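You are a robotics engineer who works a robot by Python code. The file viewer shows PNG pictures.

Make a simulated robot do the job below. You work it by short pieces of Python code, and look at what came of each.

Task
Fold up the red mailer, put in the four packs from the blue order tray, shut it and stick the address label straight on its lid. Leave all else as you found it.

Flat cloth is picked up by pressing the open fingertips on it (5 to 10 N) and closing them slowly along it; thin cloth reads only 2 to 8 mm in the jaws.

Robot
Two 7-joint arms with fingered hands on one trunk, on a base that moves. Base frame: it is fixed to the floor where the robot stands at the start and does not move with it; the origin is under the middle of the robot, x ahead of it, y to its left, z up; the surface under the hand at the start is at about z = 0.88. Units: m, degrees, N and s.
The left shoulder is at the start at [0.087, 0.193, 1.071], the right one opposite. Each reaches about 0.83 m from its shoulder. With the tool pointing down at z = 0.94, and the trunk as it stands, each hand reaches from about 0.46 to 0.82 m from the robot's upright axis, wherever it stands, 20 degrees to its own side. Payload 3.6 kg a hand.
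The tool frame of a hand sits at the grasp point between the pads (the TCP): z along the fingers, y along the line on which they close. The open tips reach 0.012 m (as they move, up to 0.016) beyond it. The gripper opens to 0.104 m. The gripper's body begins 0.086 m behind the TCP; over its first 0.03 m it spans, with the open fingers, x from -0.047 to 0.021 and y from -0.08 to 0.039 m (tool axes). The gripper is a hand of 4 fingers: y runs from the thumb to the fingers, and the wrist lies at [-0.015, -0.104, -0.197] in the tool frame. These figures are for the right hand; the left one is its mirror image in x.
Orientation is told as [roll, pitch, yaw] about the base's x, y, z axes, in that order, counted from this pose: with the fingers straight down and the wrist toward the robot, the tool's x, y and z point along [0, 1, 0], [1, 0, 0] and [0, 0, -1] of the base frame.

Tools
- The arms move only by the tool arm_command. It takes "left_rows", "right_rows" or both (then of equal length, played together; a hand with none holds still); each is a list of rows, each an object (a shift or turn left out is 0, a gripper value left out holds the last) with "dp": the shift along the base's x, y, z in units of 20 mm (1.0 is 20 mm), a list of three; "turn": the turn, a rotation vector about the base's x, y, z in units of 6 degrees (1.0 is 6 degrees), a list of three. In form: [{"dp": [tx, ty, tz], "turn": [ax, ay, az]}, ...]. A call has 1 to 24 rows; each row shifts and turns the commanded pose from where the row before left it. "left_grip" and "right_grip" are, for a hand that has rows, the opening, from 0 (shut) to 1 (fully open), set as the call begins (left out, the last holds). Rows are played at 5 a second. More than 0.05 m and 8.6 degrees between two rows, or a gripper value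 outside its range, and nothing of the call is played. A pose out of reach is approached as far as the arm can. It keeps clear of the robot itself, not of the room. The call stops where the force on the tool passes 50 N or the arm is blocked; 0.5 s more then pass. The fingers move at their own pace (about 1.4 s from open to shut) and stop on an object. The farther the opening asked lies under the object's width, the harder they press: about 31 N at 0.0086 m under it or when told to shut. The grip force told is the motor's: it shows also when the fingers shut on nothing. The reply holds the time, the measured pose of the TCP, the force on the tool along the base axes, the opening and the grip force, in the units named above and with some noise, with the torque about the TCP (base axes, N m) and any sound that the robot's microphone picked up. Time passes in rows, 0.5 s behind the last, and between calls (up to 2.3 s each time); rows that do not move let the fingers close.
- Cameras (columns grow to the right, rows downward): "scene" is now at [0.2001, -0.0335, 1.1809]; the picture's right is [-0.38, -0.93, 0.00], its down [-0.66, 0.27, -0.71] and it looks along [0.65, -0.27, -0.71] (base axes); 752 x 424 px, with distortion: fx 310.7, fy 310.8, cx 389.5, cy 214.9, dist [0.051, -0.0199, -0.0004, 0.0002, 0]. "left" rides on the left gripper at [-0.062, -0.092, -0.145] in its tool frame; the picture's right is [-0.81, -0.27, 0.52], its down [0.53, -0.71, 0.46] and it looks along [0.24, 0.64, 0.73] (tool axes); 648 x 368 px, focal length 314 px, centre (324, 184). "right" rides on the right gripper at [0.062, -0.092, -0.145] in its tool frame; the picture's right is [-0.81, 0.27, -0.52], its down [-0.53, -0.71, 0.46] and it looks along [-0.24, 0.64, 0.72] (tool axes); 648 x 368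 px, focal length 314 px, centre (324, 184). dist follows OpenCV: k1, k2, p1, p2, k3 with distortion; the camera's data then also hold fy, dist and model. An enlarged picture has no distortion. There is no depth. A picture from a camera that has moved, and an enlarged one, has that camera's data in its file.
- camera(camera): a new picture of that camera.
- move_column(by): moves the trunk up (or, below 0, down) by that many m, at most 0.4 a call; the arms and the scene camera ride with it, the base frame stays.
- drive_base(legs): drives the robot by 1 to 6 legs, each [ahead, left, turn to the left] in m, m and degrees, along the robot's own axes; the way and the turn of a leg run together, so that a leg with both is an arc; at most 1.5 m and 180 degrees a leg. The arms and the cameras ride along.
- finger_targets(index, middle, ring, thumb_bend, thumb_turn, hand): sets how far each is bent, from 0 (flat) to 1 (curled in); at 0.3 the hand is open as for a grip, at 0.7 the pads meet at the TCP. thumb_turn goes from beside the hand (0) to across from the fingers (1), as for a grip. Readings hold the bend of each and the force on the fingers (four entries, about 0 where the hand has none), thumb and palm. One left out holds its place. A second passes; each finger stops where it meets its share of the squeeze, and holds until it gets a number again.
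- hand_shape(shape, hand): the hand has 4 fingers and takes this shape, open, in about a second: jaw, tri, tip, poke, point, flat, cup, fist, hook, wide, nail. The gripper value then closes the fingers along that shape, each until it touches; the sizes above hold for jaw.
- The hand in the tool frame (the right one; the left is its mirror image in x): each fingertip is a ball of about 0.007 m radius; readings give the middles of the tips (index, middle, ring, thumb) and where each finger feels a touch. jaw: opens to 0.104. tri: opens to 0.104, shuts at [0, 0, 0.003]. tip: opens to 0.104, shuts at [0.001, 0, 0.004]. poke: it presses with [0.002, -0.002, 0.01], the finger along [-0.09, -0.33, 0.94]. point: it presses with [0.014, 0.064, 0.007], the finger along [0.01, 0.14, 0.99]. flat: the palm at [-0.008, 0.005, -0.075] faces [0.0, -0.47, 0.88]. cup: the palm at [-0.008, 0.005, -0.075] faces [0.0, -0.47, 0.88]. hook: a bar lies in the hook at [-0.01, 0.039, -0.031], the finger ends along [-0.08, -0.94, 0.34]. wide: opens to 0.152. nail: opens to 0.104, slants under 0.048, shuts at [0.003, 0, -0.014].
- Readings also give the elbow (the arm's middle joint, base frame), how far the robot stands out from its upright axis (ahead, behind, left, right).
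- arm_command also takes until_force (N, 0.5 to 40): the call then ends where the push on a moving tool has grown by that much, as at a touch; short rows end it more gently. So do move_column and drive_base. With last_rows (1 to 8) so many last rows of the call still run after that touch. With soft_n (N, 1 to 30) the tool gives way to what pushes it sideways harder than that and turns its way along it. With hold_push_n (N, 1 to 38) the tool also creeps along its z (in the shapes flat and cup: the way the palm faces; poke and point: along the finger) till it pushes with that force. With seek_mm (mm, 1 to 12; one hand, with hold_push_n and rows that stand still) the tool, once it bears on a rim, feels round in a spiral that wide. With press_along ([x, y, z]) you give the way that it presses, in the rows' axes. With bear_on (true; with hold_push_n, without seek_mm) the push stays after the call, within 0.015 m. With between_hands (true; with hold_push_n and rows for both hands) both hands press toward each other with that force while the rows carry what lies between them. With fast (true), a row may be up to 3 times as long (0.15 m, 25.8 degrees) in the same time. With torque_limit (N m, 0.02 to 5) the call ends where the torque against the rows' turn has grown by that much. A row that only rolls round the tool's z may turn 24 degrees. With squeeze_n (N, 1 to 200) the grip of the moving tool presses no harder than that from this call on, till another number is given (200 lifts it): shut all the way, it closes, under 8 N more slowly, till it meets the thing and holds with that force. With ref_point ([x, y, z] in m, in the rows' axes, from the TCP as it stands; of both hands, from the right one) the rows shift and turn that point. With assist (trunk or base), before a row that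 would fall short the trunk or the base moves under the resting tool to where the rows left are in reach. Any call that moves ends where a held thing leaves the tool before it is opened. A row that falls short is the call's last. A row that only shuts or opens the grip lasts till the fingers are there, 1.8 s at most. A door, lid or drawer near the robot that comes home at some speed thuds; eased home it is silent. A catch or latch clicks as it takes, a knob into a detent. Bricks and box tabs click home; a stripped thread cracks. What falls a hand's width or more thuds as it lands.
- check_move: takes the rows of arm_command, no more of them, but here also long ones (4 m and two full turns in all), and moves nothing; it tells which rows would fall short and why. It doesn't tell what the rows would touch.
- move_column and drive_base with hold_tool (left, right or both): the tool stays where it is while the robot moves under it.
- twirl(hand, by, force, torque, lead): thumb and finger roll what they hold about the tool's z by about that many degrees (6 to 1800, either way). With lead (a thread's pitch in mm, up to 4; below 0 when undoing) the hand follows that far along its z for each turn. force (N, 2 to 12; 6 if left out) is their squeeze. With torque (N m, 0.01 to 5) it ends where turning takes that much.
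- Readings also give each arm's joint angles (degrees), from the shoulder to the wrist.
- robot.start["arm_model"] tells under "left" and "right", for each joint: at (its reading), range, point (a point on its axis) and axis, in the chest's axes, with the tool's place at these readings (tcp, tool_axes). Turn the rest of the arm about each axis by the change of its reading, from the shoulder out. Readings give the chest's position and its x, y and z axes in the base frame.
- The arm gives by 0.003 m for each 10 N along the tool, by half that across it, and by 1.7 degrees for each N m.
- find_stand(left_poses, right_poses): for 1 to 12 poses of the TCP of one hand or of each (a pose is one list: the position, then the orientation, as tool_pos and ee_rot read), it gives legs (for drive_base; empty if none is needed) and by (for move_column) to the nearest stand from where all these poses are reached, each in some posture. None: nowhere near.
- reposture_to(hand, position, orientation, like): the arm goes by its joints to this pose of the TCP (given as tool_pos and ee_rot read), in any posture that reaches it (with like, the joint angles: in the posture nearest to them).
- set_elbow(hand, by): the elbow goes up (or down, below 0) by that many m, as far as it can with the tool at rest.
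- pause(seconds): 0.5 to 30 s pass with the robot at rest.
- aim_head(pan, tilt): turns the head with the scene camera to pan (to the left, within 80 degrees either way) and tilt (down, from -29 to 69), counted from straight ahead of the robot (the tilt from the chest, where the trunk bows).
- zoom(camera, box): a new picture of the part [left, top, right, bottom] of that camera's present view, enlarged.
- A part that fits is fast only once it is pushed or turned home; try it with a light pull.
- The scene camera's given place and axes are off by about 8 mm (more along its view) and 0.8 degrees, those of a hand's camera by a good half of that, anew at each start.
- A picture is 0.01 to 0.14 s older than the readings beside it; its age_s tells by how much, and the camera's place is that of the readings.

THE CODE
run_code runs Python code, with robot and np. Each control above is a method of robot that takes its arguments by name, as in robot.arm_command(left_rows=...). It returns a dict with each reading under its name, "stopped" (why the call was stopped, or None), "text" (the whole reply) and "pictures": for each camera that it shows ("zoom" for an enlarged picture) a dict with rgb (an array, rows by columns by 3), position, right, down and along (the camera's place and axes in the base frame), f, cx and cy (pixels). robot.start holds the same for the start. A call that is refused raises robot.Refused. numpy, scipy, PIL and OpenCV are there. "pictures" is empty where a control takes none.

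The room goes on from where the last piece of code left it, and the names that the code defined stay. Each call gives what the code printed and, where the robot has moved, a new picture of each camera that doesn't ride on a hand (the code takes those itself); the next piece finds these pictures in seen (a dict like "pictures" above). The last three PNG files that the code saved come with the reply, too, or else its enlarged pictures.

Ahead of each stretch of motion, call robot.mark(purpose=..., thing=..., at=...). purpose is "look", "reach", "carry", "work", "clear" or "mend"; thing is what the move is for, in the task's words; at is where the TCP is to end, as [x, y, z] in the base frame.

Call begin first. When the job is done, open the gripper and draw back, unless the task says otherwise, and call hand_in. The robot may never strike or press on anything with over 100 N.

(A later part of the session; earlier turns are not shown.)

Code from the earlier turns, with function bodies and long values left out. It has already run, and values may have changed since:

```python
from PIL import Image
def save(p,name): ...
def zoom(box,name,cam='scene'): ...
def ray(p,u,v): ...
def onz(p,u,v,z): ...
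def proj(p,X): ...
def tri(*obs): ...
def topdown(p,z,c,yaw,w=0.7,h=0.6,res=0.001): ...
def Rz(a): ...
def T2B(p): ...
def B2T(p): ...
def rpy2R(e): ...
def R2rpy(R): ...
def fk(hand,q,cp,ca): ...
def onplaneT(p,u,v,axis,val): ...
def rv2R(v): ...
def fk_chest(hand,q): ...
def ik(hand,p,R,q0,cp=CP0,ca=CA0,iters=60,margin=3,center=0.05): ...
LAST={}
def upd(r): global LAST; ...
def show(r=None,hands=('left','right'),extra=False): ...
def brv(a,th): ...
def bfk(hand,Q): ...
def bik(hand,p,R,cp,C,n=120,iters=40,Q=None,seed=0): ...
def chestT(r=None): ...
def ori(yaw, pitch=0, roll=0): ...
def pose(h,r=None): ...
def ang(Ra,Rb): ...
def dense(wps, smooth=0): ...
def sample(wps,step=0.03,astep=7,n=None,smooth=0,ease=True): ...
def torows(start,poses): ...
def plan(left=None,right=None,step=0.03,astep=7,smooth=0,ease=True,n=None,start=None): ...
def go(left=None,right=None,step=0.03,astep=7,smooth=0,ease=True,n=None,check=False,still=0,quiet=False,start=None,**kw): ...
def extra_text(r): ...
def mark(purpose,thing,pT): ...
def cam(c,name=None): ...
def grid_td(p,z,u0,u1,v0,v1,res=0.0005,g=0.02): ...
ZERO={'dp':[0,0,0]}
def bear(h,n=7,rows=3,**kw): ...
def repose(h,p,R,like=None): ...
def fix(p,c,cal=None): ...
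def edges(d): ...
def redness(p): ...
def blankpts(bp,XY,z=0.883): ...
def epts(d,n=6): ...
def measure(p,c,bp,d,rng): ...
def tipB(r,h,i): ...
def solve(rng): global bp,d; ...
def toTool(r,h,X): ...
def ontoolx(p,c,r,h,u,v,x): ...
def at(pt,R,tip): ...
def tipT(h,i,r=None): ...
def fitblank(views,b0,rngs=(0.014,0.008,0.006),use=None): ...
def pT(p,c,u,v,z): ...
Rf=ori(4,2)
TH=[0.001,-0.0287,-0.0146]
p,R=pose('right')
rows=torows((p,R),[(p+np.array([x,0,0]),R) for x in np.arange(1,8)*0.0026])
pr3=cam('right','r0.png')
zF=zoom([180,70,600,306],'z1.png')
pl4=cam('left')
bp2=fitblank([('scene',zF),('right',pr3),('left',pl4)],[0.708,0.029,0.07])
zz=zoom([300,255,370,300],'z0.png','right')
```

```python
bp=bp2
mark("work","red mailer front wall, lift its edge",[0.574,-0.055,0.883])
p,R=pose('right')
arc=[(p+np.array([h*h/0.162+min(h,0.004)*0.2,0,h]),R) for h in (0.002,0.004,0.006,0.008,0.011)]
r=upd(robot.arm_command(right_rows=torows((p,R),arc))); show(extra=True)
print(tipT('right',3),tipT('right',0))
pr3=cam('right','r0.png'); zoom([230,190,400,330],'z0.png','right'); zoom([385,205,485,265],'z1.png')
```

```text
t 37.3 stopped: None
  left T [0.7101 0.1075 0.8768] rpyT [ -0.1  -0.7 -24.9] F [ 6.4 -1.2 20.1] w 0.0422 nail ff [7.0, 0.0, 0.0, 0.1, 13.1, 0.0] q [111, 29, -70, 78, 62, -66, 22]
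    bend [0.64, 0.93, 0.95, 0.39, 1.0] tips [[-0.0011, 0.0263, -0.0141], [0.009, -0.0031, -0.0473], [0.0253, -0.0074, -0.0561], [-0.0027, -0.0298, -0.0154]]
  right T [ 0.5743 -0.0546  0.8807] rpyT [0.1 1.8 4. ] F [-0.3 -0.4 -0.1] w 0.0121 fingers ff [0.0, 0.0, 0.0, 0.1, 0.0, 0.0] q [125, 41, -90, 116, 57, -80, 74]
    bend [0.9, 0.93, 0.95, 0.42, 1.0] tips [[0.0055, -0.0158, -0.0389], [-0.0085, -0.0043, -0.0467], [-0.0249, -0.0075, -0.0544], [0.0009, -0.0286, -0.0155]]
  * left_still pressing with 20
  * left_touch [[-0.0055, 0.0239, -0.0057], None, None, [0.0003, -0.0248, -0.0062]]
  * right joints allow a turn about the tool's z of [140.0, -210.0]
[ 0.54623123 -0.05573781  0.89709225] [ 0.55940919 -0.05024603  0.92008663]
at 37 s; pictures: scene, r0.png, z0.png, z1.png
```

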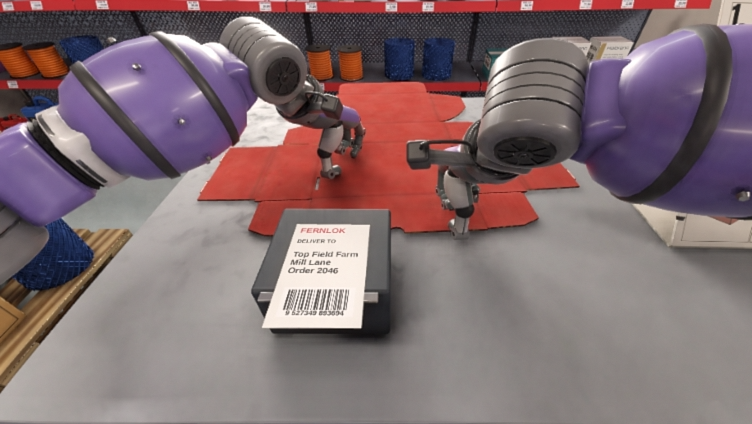

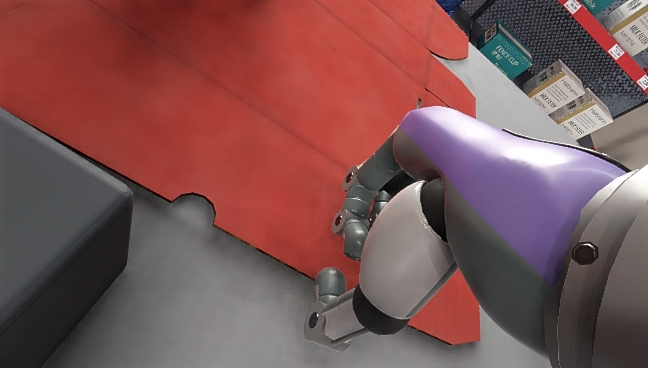

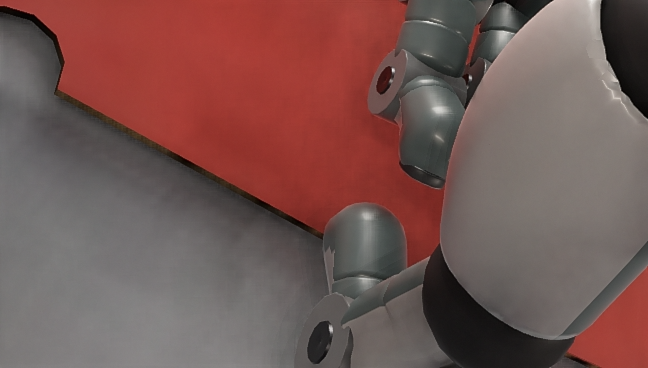

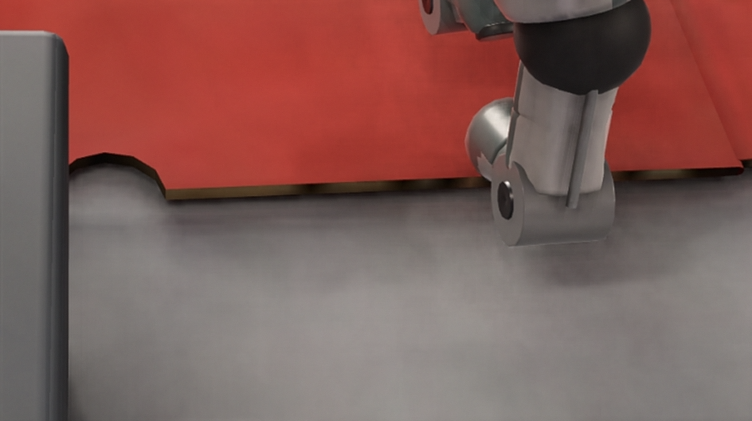

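```python
za=zoom([190,185,250,245],'z0.png','right'); zb=zoom([390,220,420,240],'z1.png'); zF=zoom([180,70,600,306],'z2.png')
bp2=fitblank([('scene',zF),('right',pr3)],bp,use=lambda P:P[0]>-0.085)
print(B2T(blankpts(bp2,[[-0.1627,-0.01]])[0]))
```

```text
blank [0.7053 0.03  ] yaw 3.73 [55, 11] rms 0.29
[0.54355149 0.00940179 0.883     ]
at 37 s; pictures: z0.png, z1.png, z2.png
```

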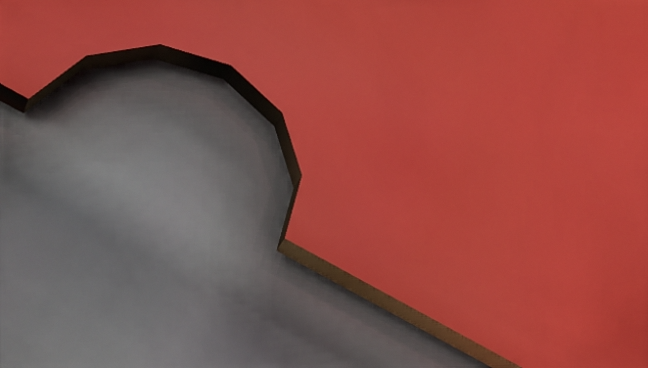

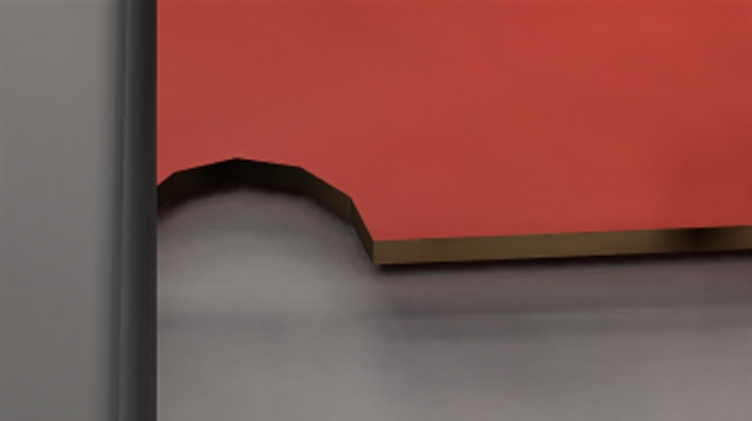

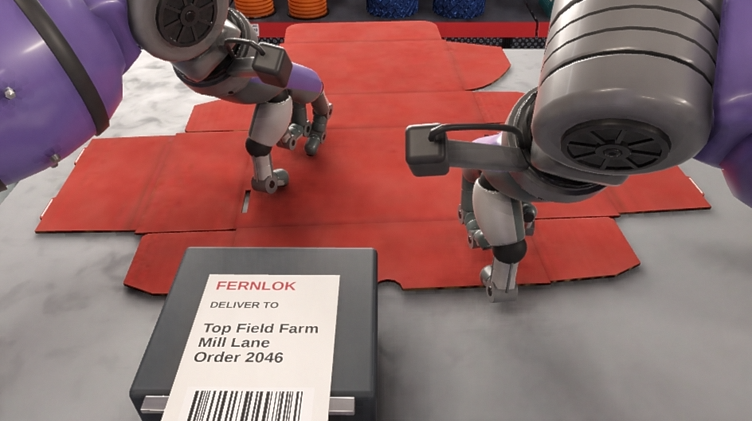

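```python
for a,b in (((285,239),(373,241)),((277,250),(374,264)),((160,44),(237,158)),((231,65),(300,167))):
    X,e=tri((fix(za,'right'),*a),(fix(zb,'scene'),*b)); print(B2T(X).round(4),e)
print(pT(zb,'scene',373,241,0.883),onplaneT(fix(zb,'scene'),374,264,0,pT(zb,'scene',373,241,0.883)[0]))
zoom([335,215,385,265],'z0.png','right')
```

```text
[0.5472 0.0083 0.8816] [0.0005, 0.0005]
[0.5472 0.0082 0.8787] [0.0006, 0.0006]
[0.5513 0.0225 0.8888] [0.003, 0.003]
[0.5558 0.0173 0.8833] [0.0034, 0.0034]
[0.54565408 0.00787218 0.883     ] [0.54565408 0.00769923 0.880166  ]
at 37 s; pictures: z0.png
```

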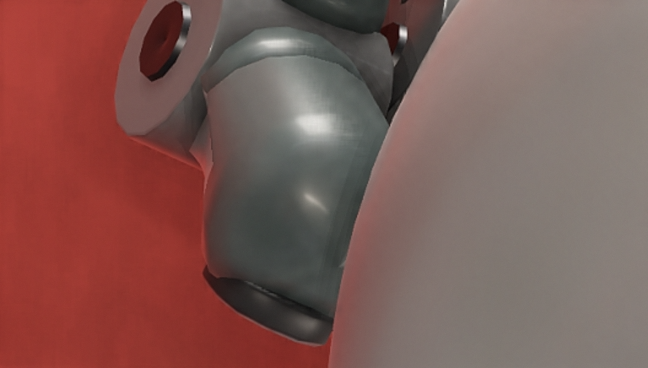

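```python
bp=bp2
RL=ori(-55,0)
mark("mend","red mailer floor panel, hold it with the pads",[0.742,0.055,0.893])
go(left=[([0.712,0.105,0.905],pose('left')[1]),([0.74,0.06,0.915],RL)],check=True)
go(left=[([0.712,0.105,0.905],pose('left')[1]),([0.742,0.055,0.915],RL)],smooth=0.01,quiet=True)
r=upd(robot.hand_shape(shape='jaw',hand='left'))
go(left=[([0.742,0.055,0.902],RL)],left_grip=0.7,step=0.005,quiet=True)
go(left=[([0.742,0.055,0.885],RL)],step=0.003,ease=False,until_force=4,quiet=True)
bear('left',24,rows=7)
pl4=cam('left','l0.png')
```

```text
7 rows: every row is in reach
left fingertips at the last pose, as now bent (base frame): [[0.712, -0.248, 0.914], [0.715, -0.215, 0.949], [0.73, -0.209, 0.958], [0.697, -0.192, 0.917]]
t 44.6 stopped: None
  left T [0.7446 0.0519 0.8945] rpyT [  0.4  -0.8 -55. ] F [-0.2  0.9 24.2] w 0.0717 jaw ff [0.0, 11.7, 0.1, 0.0, 12.4, 0.1] q [116, 11, -62, 43, 82, -68, -30]
    bend [0.42, 0.43, 0.42, 0.43, 0.99] tips [[-0.0068, 0.043, 0.0041], [0.0111, 0.0414, 0.0036], [0.0275, 0.0442, -0.0005], [0.0004, -0.0454, 0.0031]]
  * left_mean force [0.31, 0.17, 18.97]
  * left_still pressing with 24
  * left_touch [None, [0.0078, 0.0418, 0.0116], None, [-0.0024, -0.0506, 0.0102]]
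  * right_mean force [0.0, 0.16, 0.16]
  * left joints allow a turn about the tool's z of [10.0, -110.0]
at 45 s; pictures: scene, l0.png
```

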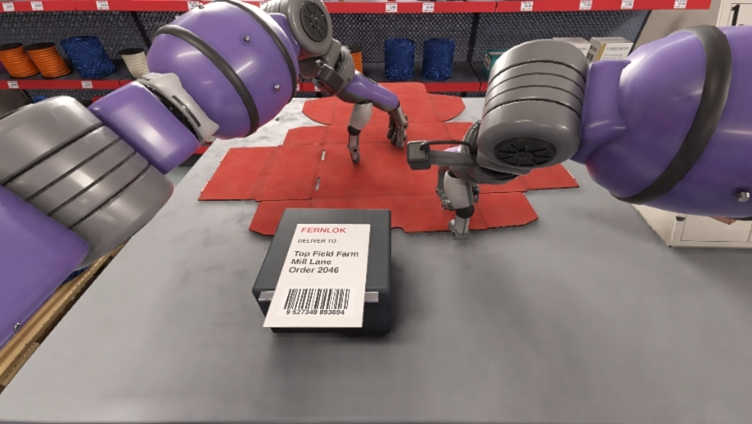

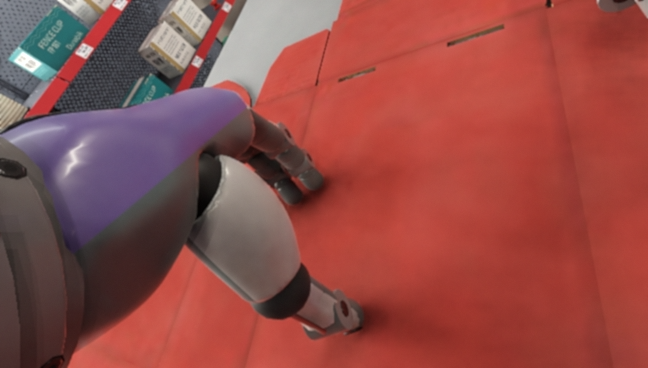

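```python
mark("mend","red mailer front wall, get under its edge",[0.575,-0.055,0.8725])
go(right=[([0.566,-0.055,0.879],Rf),([0.566,-0.055,0.8722],Rf)],step=0.005,ease=False,quiet=True); show(hands=['right'])
p,R=pose('right')
rows=torows((p,R),[(p+np.array([x,0,0]),R) for x in np.arange(1,9)*0.002])
r=upd(robot.arm_command(right_rows=rows,until_force=14)); show(extra=True)
print(tipT('right',3),tipT('right',0))
pr3=cam('right','r0.png'); zoom([230,190,400,330],'z0.png','right'); zoom([385,205,485,265],'z1.png')
```

```text
t 46.6 stopped: None
  right T [ 0.5658 -0.0528  0.8719] rpyT [0.1 2.  3.9] F [-0.4  0.7  2.2] w 0.0117 fingers ff [0.1, 0.1, 0.0, 0.0, 2.3, 0.0] q [123, 42, -90, 118, 56, -80, 76]
  * left_still pressing with 24
  * left_touch [None, [0.0084, 0.0446, 0.0121], None, [-0.0039, -0.0493, 0.011]]
  * right_touch [None, None, None, [-0.0021, -0.0239, -0.0073]]
  * right joints allow a turn about the tool's z of [120.0, -210.0]
t 48.7 stopped: None
  left T [0.7444 0.054  0.8943] rpyT [  0.7  -0.6 -54.7] F [ 3.1  3.  23.6] w 0.0721 jaw ff [0.1, 8.2, 0.1, 0.0, 15.5, 0.1] q [116, 11, -62, 43, 82, -68, -30]
    bend [0.42, 0.41, 0.42, 0.43, 0.99] tips [[-0.0062, 0.0435, 0.0041], [0.0119, 0.0449, 0.0043], [0.0275, 0.0442, -0.0005], [0.0005, -0.0436, 0.0029]]
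  right T [ 0.5791 -0.0543  0.8747] rpyT [-0.   2.1  4.2] F [-11.1  -3.2   5.5] w 0.0148 fingers ff [0.0, 0.0, 0.0, 0.0, 12.2, 0.0] q [123, 41, -90, 114, 56, -78, 73]
    bend [0.9, 0.93, 0.95, 0.39, 1.0] tips [[0.0055, -0.0158, -0.0389], [-0.0085, -0.0043, -0.0467], [-0.0249, -0.0075, -0.0544], [-0.0008, -0.0315, -0.0129]]
  * left_still pressing with 24
  * left_touch [None, [0.0081, 0.0464, 0.0119], None, [-0.0025, -0.049, 0.0106]]
  * right_touch [None, None, None, [-0.001, -0.0256, -0.0081]]
  * right joints allow a turn about the tool's z of [130.0, -200.0]
[ 0.54828413 -0.05736797  0.88874561] [ 0.56442023 -0.04986604  0.91415285]
at 49 s; pictures: scene, r0.png, z0.png, z1.png
```

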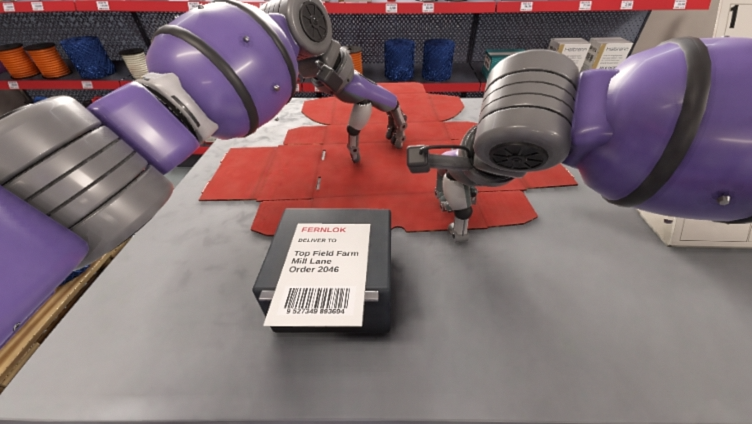

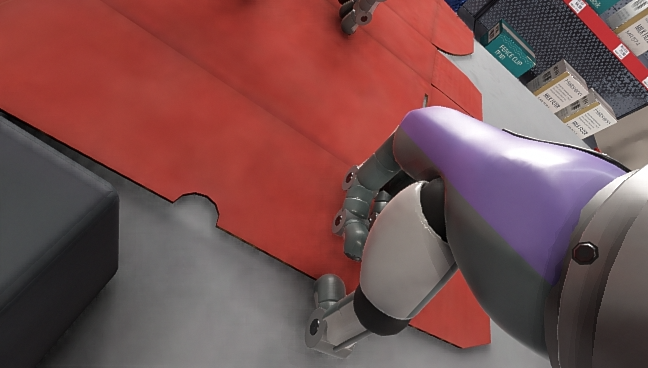

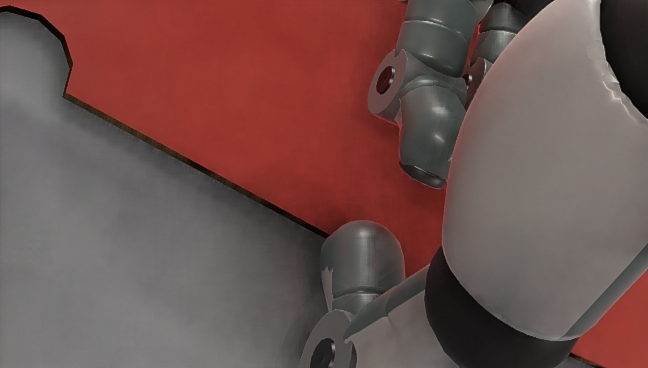

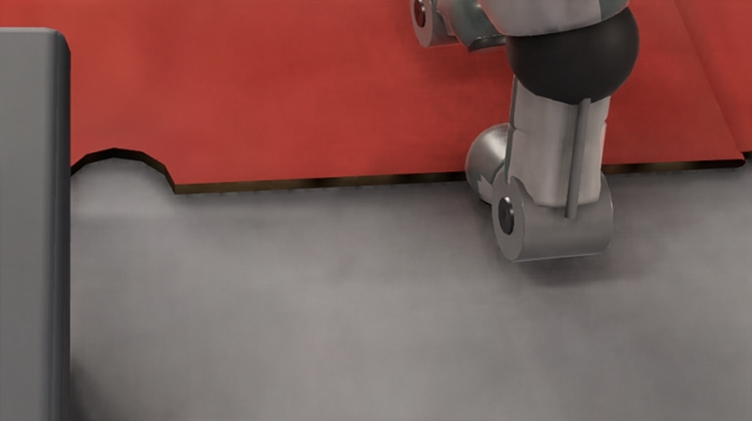

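```python
mark("work","red mailer front wall, lift its edge",[0.581,-0.055,0.888])
p,R=pose('right')
arc=[(p+np.array([h*h/0.162,0,h]),R) for h in (0.0015,0.003,0.0045,0.006,0.008,0.011,0.014)]
r=upd(robot.arm_command(right_rows=torows((p,R),arc),hold_push_n=11,press_along=list(T2B([1,0,0])))); show(extra=True)
print(tipT('right',3),tipT('right',0))
pr3=cam('right','r0.png'); zoom([230,190,400,330],'z0.png','right'); zoom([385,205,485,265],'z1.png')
```

```text
t 50.6 stopped: None
  left T [0.7448 0.0534 0.8953] rpyT [  0.7  -0.5 -54.6] F [ 5.4  1.8 23.5] w 0.0728 jaw ff [0.0, 8.2, 0.1, 0.1, 15.6, 0.0] q [116, 11, -62, 42, 82, -68, -30]
    bend [0.42, 0.41, 0.42, 0.43, 0.99] tips [[-0.0062, 0.0435, 0.0041], [0.0119, 0.0455, 0.0037], [0.0275, 0.0442, -0.0005], [0.0005, -0.0436, 0.0029]]
  right T [ 0.5822 -0.0565  0.8851] rpyT [-0.1  2.   3.9] F [-11.6  -2.8   0.3] w 0.0161 fingers ff [0.1, 0.0, 0.0, 0.0, 11.1, 0.1] q [124, 40, -89, 114, 58, -79, 72]
    bend [0.9, 0.93, 0.95, 0.38, 1.0] tips [[0.0055, -0.0158, -0.0389], [-0.0085, -0.0043, -0.0467], [-0.0249, -0.0075, -0.0544], [-0.0003, -0.0338, -0.012]]
  * left_still pressing with 24
  * left_touch [None, [0.007, 0.0451, 0.0122], None, [-0.0035, -0.0506, 0.0112]]
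  * right_touch [None, None, None, [-0.0024, -0.0288, -0.0054]]
  * right joints allow a turn about the tool's z of [130.0, -200.0]
[ 0.54894488 -0.05905383  0.8982728 ] [ 0.56743085 -0.05193307  0.92451806]
at 51 s; pictures: scene, r0.png, z0.png, z1.png
```

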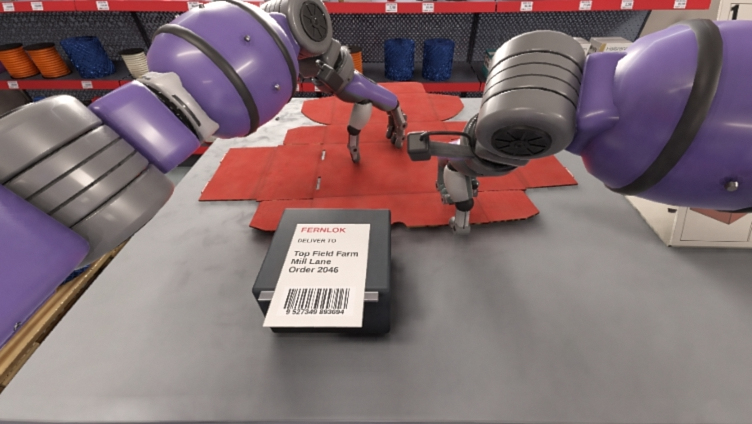

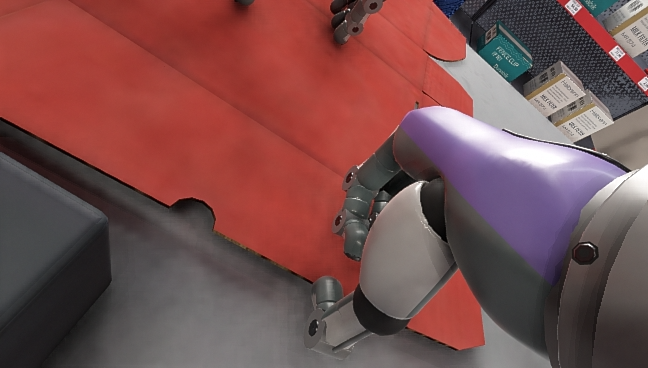

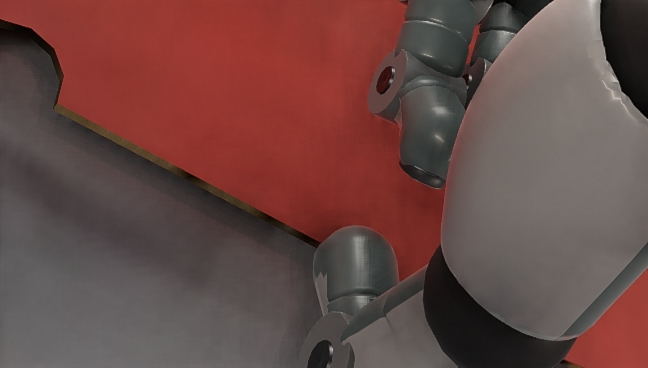

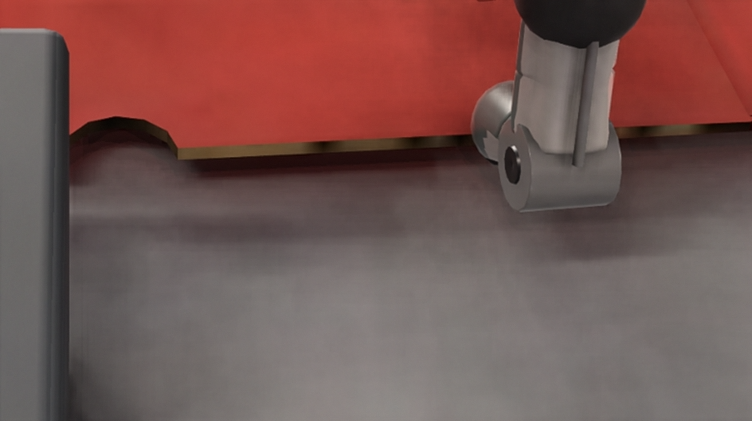

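```python
NAIL=np.array([-0.001,-0.0245,-0.0078])
yb=4.2; eX=Rz(yb)@np.array([1,0,0.]); eZ=np.array([0,0,1.])
p,R=pose('right'); n0=p+R@NAIL; hinge=np.array([0.5536,-0.0605,0.882])+eX*0.0805
r0=np.linalg.norm(n0-hinge); th0=np.degrees(np.arcsin((n0[2]-hinge[2])/r0)); print(n0,r0,th0)
def wallpt(th,rad): return hinge+rad*(-np.cos(np.radians(th))*eX+np.sin(np.radians(th))*eZ)
W=[at(wallpt(th0+f*(60-th0),r0+f*0.001),ori(4,2+f*20),NAIL) for f in np.linspace(0.1,1,10)]
mark("work","red mailer front wall, fold it up",W[-1][0])
print(robot.check_move(right_rows=torows((p,R),W))['text'])
r=upd(robot.arm_command(right_rows=torows((p,R),W)+[ZERO]*2)); show(extra=True)
pr3=cam('right','r0.png')
```

```text
[ 0.55811961 -0.05913733  0.89375202] 0.07680412139064316 8.80156697187324
every row is in reach
right fingertips at the last pose, as now bent (base frame): [[0.553, -0.278, 0.975], [0.562, -0.296, 0.979], [0.557, -0.311, 0.988], [0.527, -0.275, 0.958]]
t 53.3 stopped: None
  left T [0.7441 0.0526 0.8947] rpyT [  0.3  -0.5 -55. ] F [-0.7  1.2 23.3] w 0.0678 jaw ff [6.7, 3.3, 0.0, 0.1, 14.6, 0.1] q [116, 11, -62, 42, 82, -68, -30]
    bend [0.45, 0.44, 0.42, 0.43, 1.0] tips [[-0.0069, 0.0396, 0.0037], [0.0122, 0.0406, 0.0034], [0.0275, 0.0442, -0.0005], [0.0012, -0.0429, 0.0027]]
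  right T [ 0.6178 -0.0526  0.9338] rpyT [ 0.2 21.7  4.1] F [ 0.2 -0.8  0.2] w 0.0123 fingers ff [0.0, 0.0, 0.0, 0.0, 0.0, 0.1] q [129, 28, -84, 82, 82, -89, 50]
    bend [0.9, 0.93, 0.95, 0.42, 1.0] tips [[0.0055, -0.0158, -0.0389], [-0.0085, -0.0043, -0.0467], [-0.0249, -0.0075, -0.0544], [0.0017, -0.0294, -0.0149]]
  * left_mean force [0.33, 1.84, 24.86]
  * left_still pressing with 24
  * left_touch [[-0.0088, 0.0423, 0.0114], [0.008, 0.0413, 0.0121], None, [-0.003, -0.0484, 0.0102]]
  * right_mean force [0.04, -0.19, -0.29]
  * right joints allow a turn about the tool's z of [90.0, -90.0]
at 53 s; pictures: scene, r0.png
```

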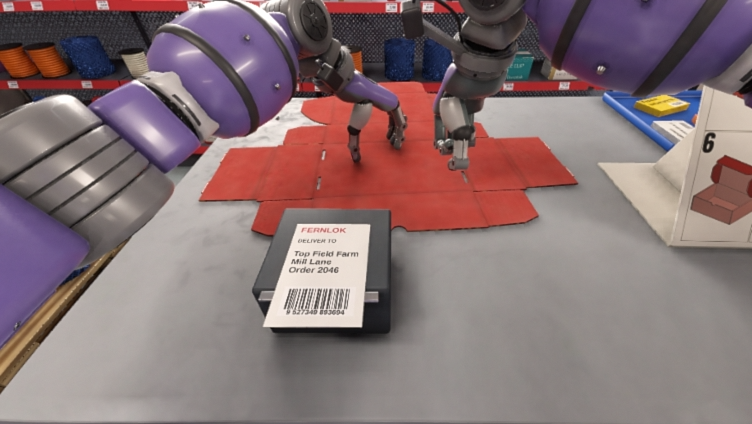

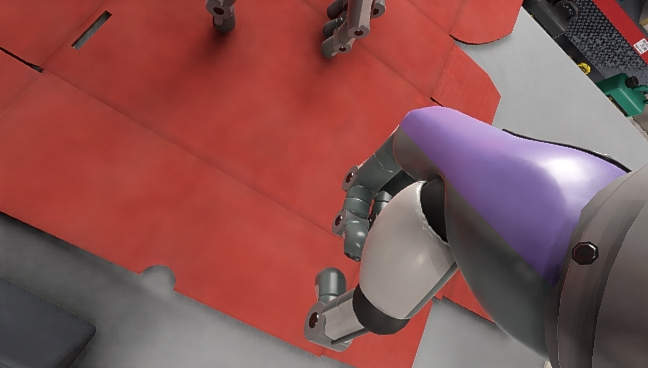

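```python
za=zoom([120,245,200,305],'z0.png','right'); zb=zoom([385,215,425,240],'z1.png'); zF=zoom([180,70,600,306],'z2.png')
bp2=fitblank([('scene',zF),('right',pr3)],bp,use=lambda P:P[0]>-0.085)
print(B2T(blankpts(bp2,[[-0.1627,-0.012]])[0]))
```

```text
blank [0.7092 0.0292] yaw 4.74 [81, 12] rms 0.67
[0.54800225 0.00380002 0.883     ]
at 53 s; pictures: z0.png, z1.png, z2.png
```

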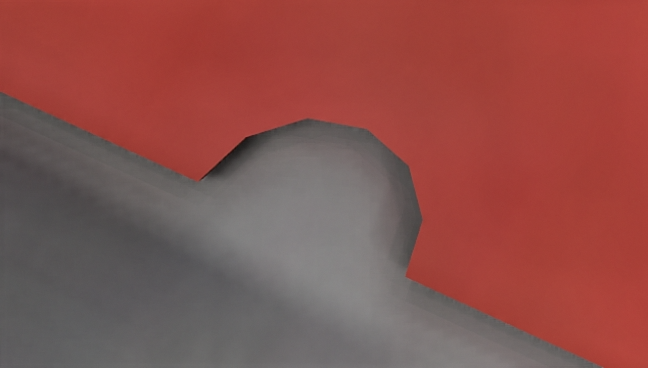

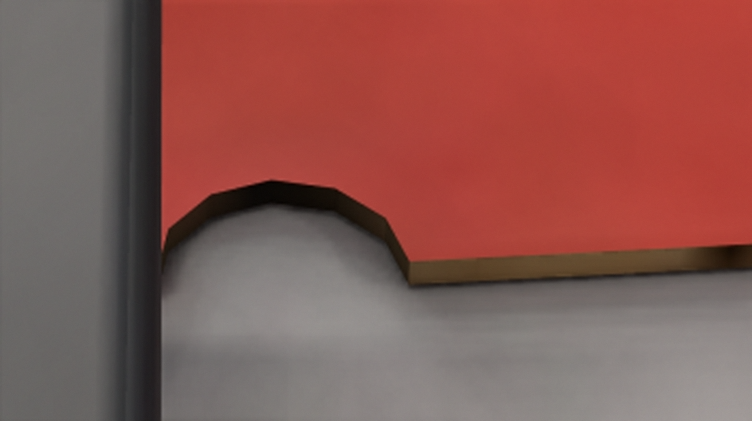

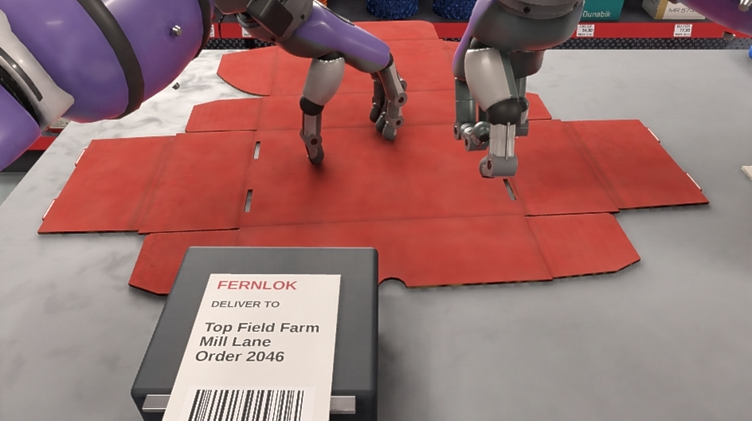

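```python
bp=bp2
for a,b in (((405,277),(409,262)),((307,118),(272,180)),((409,166),(386,218))):
    X,e=tri((fix(za,'right'),*a),(fix(zb,'scene'),*b)); print(B2T(X).round(4),e)
print(pT(zb,'scene',409,262,0.883),pT(za,'right',405,277,0.883))
Image.fromarray(grid_td(fix(pr3,'right'),0.883,0.52,0.8,-0.16,0.16,res=0.0004,g=0.01)).save('t1.png')
```

```text
[0.5492 0.0051 0.8814] [0.0002, 0.0002]
[0.5575 0.0198 0.8834] [0.003, 0.003]
[0.5579 0.0091 0.8782] [0.0026, 0.0026]
[0.54757794 0.00503441 0.883     ] [0.54941311 0.00540713 0.883     ]
at 53 s; pictures: t1.png
```

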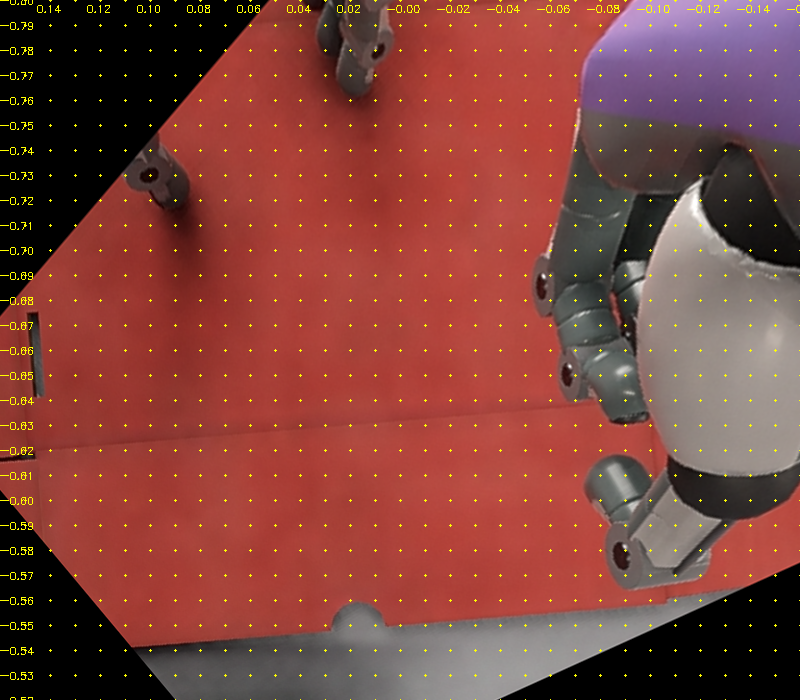

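```python
def B3(X,Y,Z=0.0,b=None):
    b=bp if b is None else b
    return np.array([b[0],b[1],0.88+Z])+Rz(np.degrees(b[2]))@np.array([X,Y,0])
def toBox(P,b=None):
    b=bp if b is None else b
    return Rz(np.degrees(b[2])).T@(np.array(P)-np.array([b[0],b[1],0.88]))
def bdir(X,Y,Z=0): return Rz(np.degrees(bp[2]))@np.array([X,Y,Z],float)
def bori(yaw,pitch=0,roll=0): return ori(yaw+np.degrees(bp[2]),pitch,roll)
def meanF(h): return B2T(LAST.get(h+'_mean force',LAST[h+'_force']))
Rf=bori(0,2); Yc=-0.045
mark("mend","red mailer front wall, lift its edge again",at(B3(-0.163,Yc,0),Rf,NAIL)[0])
go(right=[at(B3(-0.172,Yc,0.025),bori(0,6),NAIL),at(B3(-0.172,Yc,0.006),Rf,NAIL)],smooth=0.015,step=0.02,quiet=True)
go(right=[at(B3(-0.172,Yc,-0.004),Rf,NAIL)],step=0.003,ease=False,until_force=1.5,quiet=True); show(hands=['right'])
bear('left',32,rows=4)
p,R=pose('right')
r=upd(robot.arm_command(right_rows=torows((p,R),[(p+bdir(x,0,0),R) for x in np.arange(1,10)*0.002]),until_force=11)); show(extra=True)
print(toBox(pose('right')[0]+pose('right')[1]@np.array(LAST['right_touch'][3])))
```

```text
t 56.2 stopped: stopped in row 4 (right hand): the force on the tool changed by as much as was asked; the commanded pose now lies on the row's line, as far along as the tool got
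  right T [ 0.5673 -0.0275  0.8725] rpyT [0.2 1.8 4.5] F [-0.   0.5  0.4] w 0.0119 fingers ff [0.0, 0.0, 0.1, 0.0, 0.3, 0.1] q [123, 37, -90, 116, 55, -81, 78]
  * left_still pressing with 24
  * left_touch [[-0.0087, 0.042, 0.0116], [0.0079, 0.0411, 0.0112], None, [-0.003, -0.0479, 0.0107]]
  * right joints allow a turn about the tool's z of [110.0, -210.0]
  * stopped in row 4 (right hand) the force on the tool changed by as much as was asked; the commanded pose now lies on the row's line, as far along as the tool got
t 57.1 stopped: None
  left T [0.744  0.0522 0.8946] rpyT [  0.4  -0.5 -54.8] F [-1.1  1.8 31.2] w 0.067 jaw ff [9.5, 3.3, 0.0, 0.0, 18.5, 0.0] q [116, 11, -62, 42, 82, -68, -30]
    bend [0.45, 0.44, 0.42, 0.44, 1.0] tips [[-0.0049, 0.0389, 0.0035], [0.0112, 0.0413, 0.0032], [0.0275, 0.0442, -0.0005], [0.0004, -0.0439, 0.0033]]
  * left_mean force [1.2, 2.01, 29.36]
  * left_still pressing with 32
  * left_touch [[-0.0087, 0.042, 0.0103], [0.0082, 0.0418, 0.0106], None, [-0.002, -0.0497, 0.0105]]
  * right_mean force [-0.1, 0.21, 0.03]
  * left joints allow a turn about the tool's z of [10.0, -110.0]
t 59.4 stopped: stopped in row 9 (right hand): the force on the tool changed by as much as was asked; the commanded pose now lies on the row's line, as far along as the tool got
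  left T [0.7441 0.0523 0.8945] rpyT [  0.4  -0.5 -54.8] F [-0.   1.2 32.8] w 0.0669 jaw ff [9.0, 3.4, 0.1, 0.0, 19.9, 0.0] q [116, 10, -62, 42, 82, -68, -30]
    bend [0.45, 0.44, 0.42, 0.44, 1.0] tips [[-0.0049, 0.0389, 0.0035], [0.0112, 0.0413, 0.0032], [0.0275, 0.0442, -0.0005], [0.0004, -0.0439, 0.0033]]
  right T [ 0.5761 -0.0278  0.8727] rpyT [0.1 1.8 4.7] F [-4.8 -1.5  2.6] w 0.0133 fingers ff [0.0, 0.0, 0.1, 0.0, 6.9, 0.1] q [123, 36, -90, 114, 55, -80, 76]
    bend [0.9, 0.93, 0.95, 0.4, 1.0] tips [[0.0055, -0.0158, -0.0389], [-0.0085, -0.0043, -0.0467], [-0.0249, -0.0075, -0.0544], [0.0011, -0.0304, -0.0144]]
  * left_still pressing with 32
  * left_touch [[-0.0094, 0.0422, 0.0106], [0.0074, 0.041, 0.0111], None, [-0.0019, -0.0502, 0.0108]]
  * right_touch [None, None, None, [-0.002, -0.0251, -0.0076]]
  * right joints allow a turn about the tool's z of [100.0, -200.0]
  * stopped in row 9 (right hand) the force on the tool changed by as much as was asked; the commanded pose now lies on the row's line, as far along as the tool got
[-0.1621565  -0.04779407  0.00108116]
at 59 s; pictures: scene
```

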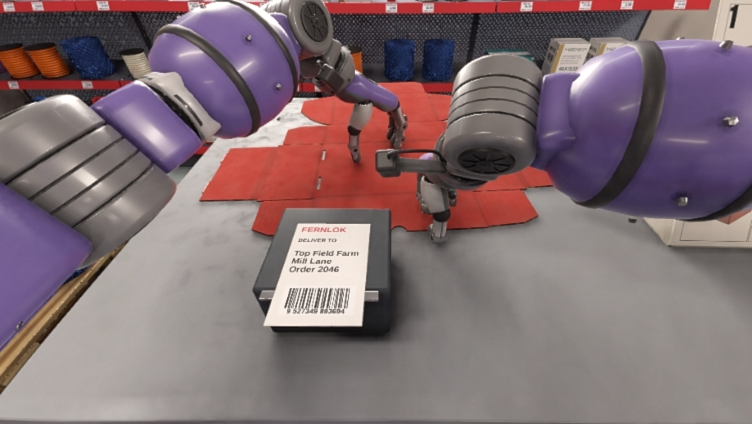

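```python
HX,HZ=-0.0815,0.003
def wallpt(th,rad): return B3(HX-rad*np.cos(np.radians(th)),Yc,HZ+rad*np.sin(np.radians(th)))
def pitch_of(th): return 2+23*min(th,90)/90
def seg(tha,thb,n,N,pre=0):
    start=at(wallpt(tha,0.080),bori(0,pitch_of(tha)),NAIL)
    W=[at(wallpt(t,0.080),bori(0,pitch_of(t)),NAIL) for t in np.linspace(tha,thb,n+1)[1:]]
    tm=np.radians((tha+thb)/2)
    r=upd(robot.arm_command(right_rows=[ZERO]*pre+torows(start,W),hold_push_n=N,press_along=list(T2B(bdir(np.cos(tm),0,-np.sin(tm))))))
    p,R=pose('right'); F=Rz(np.degrees(bp[2])).T@meanF('right'); t=r.get('right_touch',[None]*4)[3]
    if t is None: print('no touch',F.round(1)); return False
    c=toBox(p+R@np.array(t)); a=np.arctan2(c[2]-HZ,HX-c[0]); Fr=-F[0]*np.cos(a)+F[2]*np.sin(a); Ft=F[0]*np.sin(a)+F[2]*np.cos(a)
    print('angle %.1f rad %.4f Fr %.1f Ft %.1f Fy %.1f'%(np.degrees(a),np.hypot(c[2]-HZ,HX-c[0]),Fr,Ft,F[1]),'touch-tip',(np.array(t)-r['right_fingertips'][3]).round(4),r['stopped'])
    return Fr>5
mark("work","red mailer front wall, fold it up",at(wallpt(45,0.08),bori(0,14),NAIL)[0])
ok=seg(0,12,6,13,pre=4)
if ok: ok=seg(12,28,5,13)
if ok: ok=seg(28,46,5,13)
show(); pr3=cam('right','r0.png')
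```

```text
angle 6.7 rad 0.0808 Fr 10.2 Ft -2.4 Fy -2.8 touch-tip [-0.0045  0.0051  0.0078] None
angle 21.3 rad 0.0781 Fr 13.0 Ft -4.0 Fy -2.1 touch-tip [-0.0032  0.0035  0.0095] None
angle 42.3 rad 0.0784 Fr 12.3 Ft -4.0 Fy -2.6 touch-tip [-0.0029  0.0039  0.009 ] None
t 64.7 stopped: None
  left T [0.7442 0.0526 0.8945] rpyT [  0.5  -0.5 -54.7] F [ 2.3  1.9 30.5] w 0.0674 jaw ff [8.5, 3.6, 0.1, 0.0, 18.7, 0.1] q [116, 10, -62, 42, 82, -68, -30]
  right T [ 0.6021 -0.0262  0.9259] rpyT [ 0.  13.8  4.7] F [-11.5  -3.5   5.3] w 0.0176 fingers ff [0.0, 0.1, 0.1, 0.0, 12.3, 0.0] q [128, 29, -84, 94, 74, -86, 60]
  * left_still pressing with 32
  * left_touch [[-0.009, 0.0432, 0.0106], [0.0068, 0.0421, 0.0107], None, [-0.002, -0.0482, 0.0107]]
  * right_touch [None, None, None, [-0.0027, -0.0298, -0.0028]]
  * right joints allow a turn about the tool's z of [70.0, -110.0]
at 65 s; pictures: scene, r0.png
```

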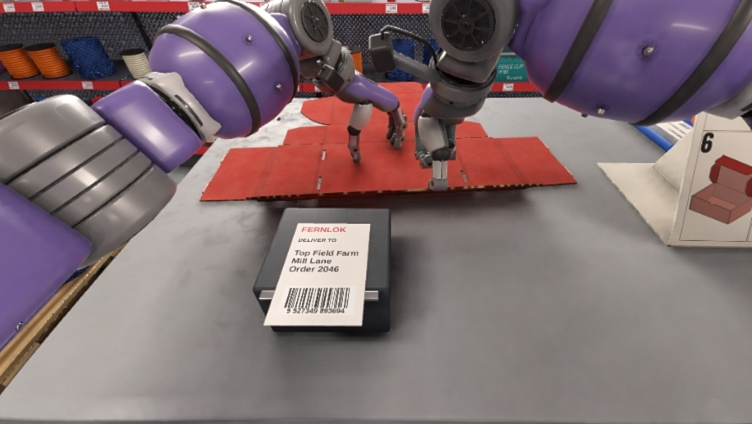

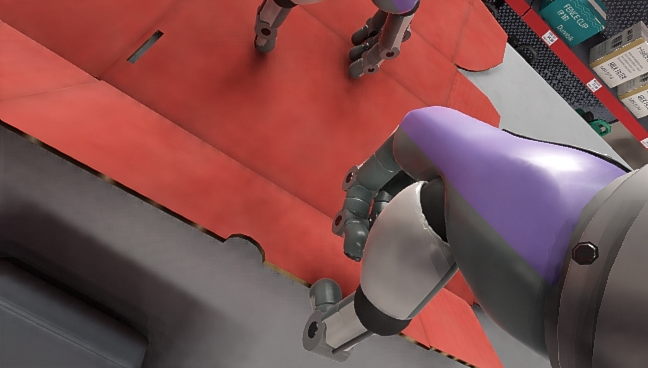

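```python
for nm,uv in dict(PIP=(351,178),DIP=(339,219),MCPtop=(408,112),MCPbot=(396,155)).items():
    print(nm,ontoolx(pr3,'right',LAST,'right',*uv,0.015 if nm[0]!='M' else 0.02).round(4))
def pitch_of(th): return 2+23*min(th,46)/90
mark("work","red mailer front wall, fold it up",at(wallpt(80,0.08),bori(0,14),NAIL)[0])
ok=seg(46,64,5,12)
if ok: ok=seg(64,82,5,12)
show(); pr3=cam('right','r0.png'); pl4=cam('left','l0.png')
```

```text
PIP [ 0.015   0.0242 -0.0296]
DIP [ 0.015  -0.0052 -0.0302]
MCPtop [ 0.02    0.0296 -0.0799]
MCPbot [ 0.02    0.0026 -0.0769]
angle 64.5 rad 0.0790 Fr 12.4 Ft -3.2 Fy -2.2 touch-tip [-0.003   0.0047  0.0088] None
angle 86.1 rad 0.0792 Fr 8.8 Ft -2.8 Fy -1.0 touch-tip [-0.0034  0.0061  0.0071] None
t 67.5 stopped: None
  left T [0.7442 0.0526 0.8945] rpyT [  0.5  -0.5 -54.7] F [ 0.4  2.3 31.8] w 0.0674 jaw ff [8.4, 4.1, 0.1, 0.0, 19.4, 0.0] q [116, 10, -62, 42, 82, -68, -30]
  right T [ 0.6475 -0.0221  0.9496] rpyT [ 0.2 13.8  4.6] F [-3.3 -1.2  8.6] w 0.013 fingers ff [0.0, 0.0, 0.0, 0.1, 8.3, 0.0] q [129, 23, -82, 79, 75, -86, 51]
  * left_still pressing with 32
  * left_touch [[-0.0095, 0.0438, 0.0122], [0.0078, 0.0426, 0.0101], None, [-0.0018, -0.0485, 0.0114]]
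  * right_touch [None, None, None, [-0.0029, -0.0236, -0.007]]
  * right joints allow a turn about the tool's z of [80.0, -80.0]
at 67 s; pictures: scene, r0.png, l0.png
```

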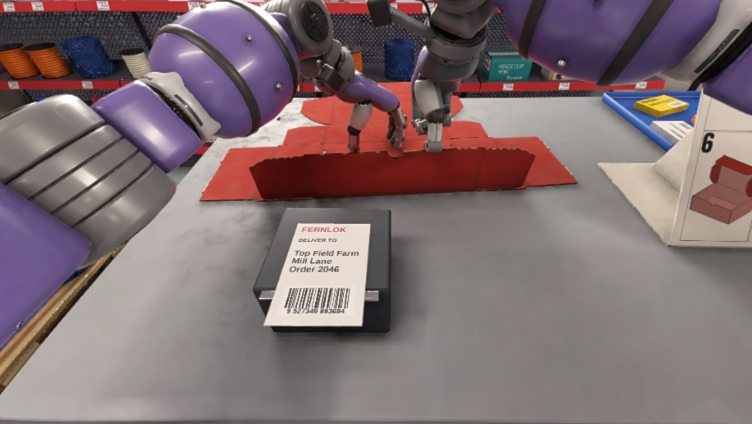

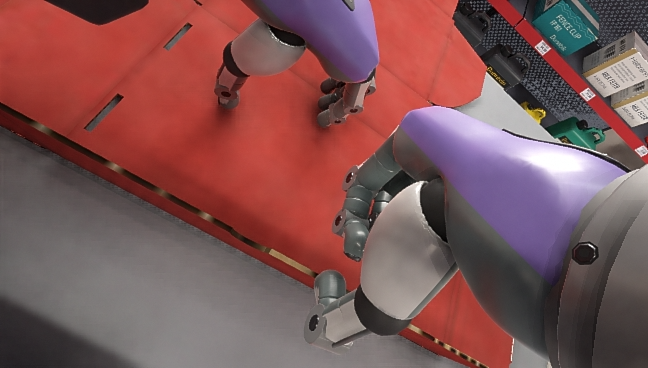

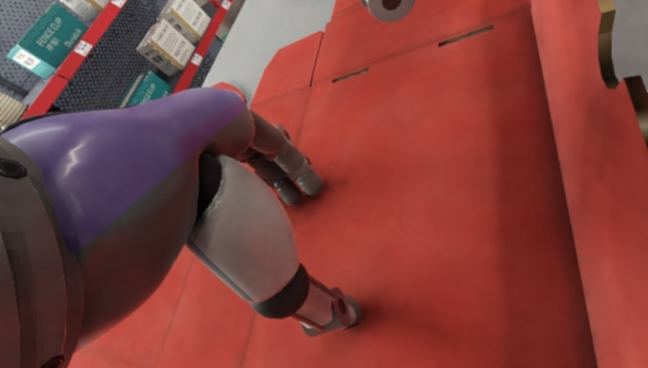

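```python
mark("work","red mailer front wall, fold it past upright",at(wallpt(110,0.08),bori(0,14),NAIL)[0])
ok=seg(86,109,6,11)
p,R=pose('right')
mark("clear","red mailer front wall",p+np.array([0,0,0.02]))
go(right=[(p+bdir(-0.004,0,0.022),R)],step=0.008,ease=False)
pr3=cam('right','r0.png'); pl4=cam('left','l0.png'); zF=zoom([180,70,600,306],'z2.png')
```

```text
angle 109.4 rad 0.0795 Fr 8.7 Ft -1.7 Fy -0.1 touch-tip [-0.0036  0.0028  0.007 ] None
t 70.2 stopped: None
  right T [ 0.6779 -0.02    0.9628] rpyT [ 0.2 13.6  4.6] F [0.5 0.7 0.4] w 0.0119 fingers ff [0.0, 0.0, 0.0, 0.0, 0.1, 0.0] q [130, 19, -81, 68, 75, -86, 44]
  * left_still pressing with 32
  * left_touch [[-0.0097, 0.0426, 0.0114], [0.0082, 0.0411, 0.0106], None, [-0.0014, -0.0498, 0.0098]]
  * right joints allow a turn about the tool's z of [60.0, -70.0]
  > left_still pressing with: 32
  > left_touch: [[-0.0097, 0.0426, 0.0114], [0.0082, 0.0411, 0.0106], -, [-0.0014, -0.0498, 0.0098]]
  > right joints allow a turn about the tool's z of: [60.0, -70.0]
at 70 s; pictures: scene, r0.png, l0.png, z2.png
```

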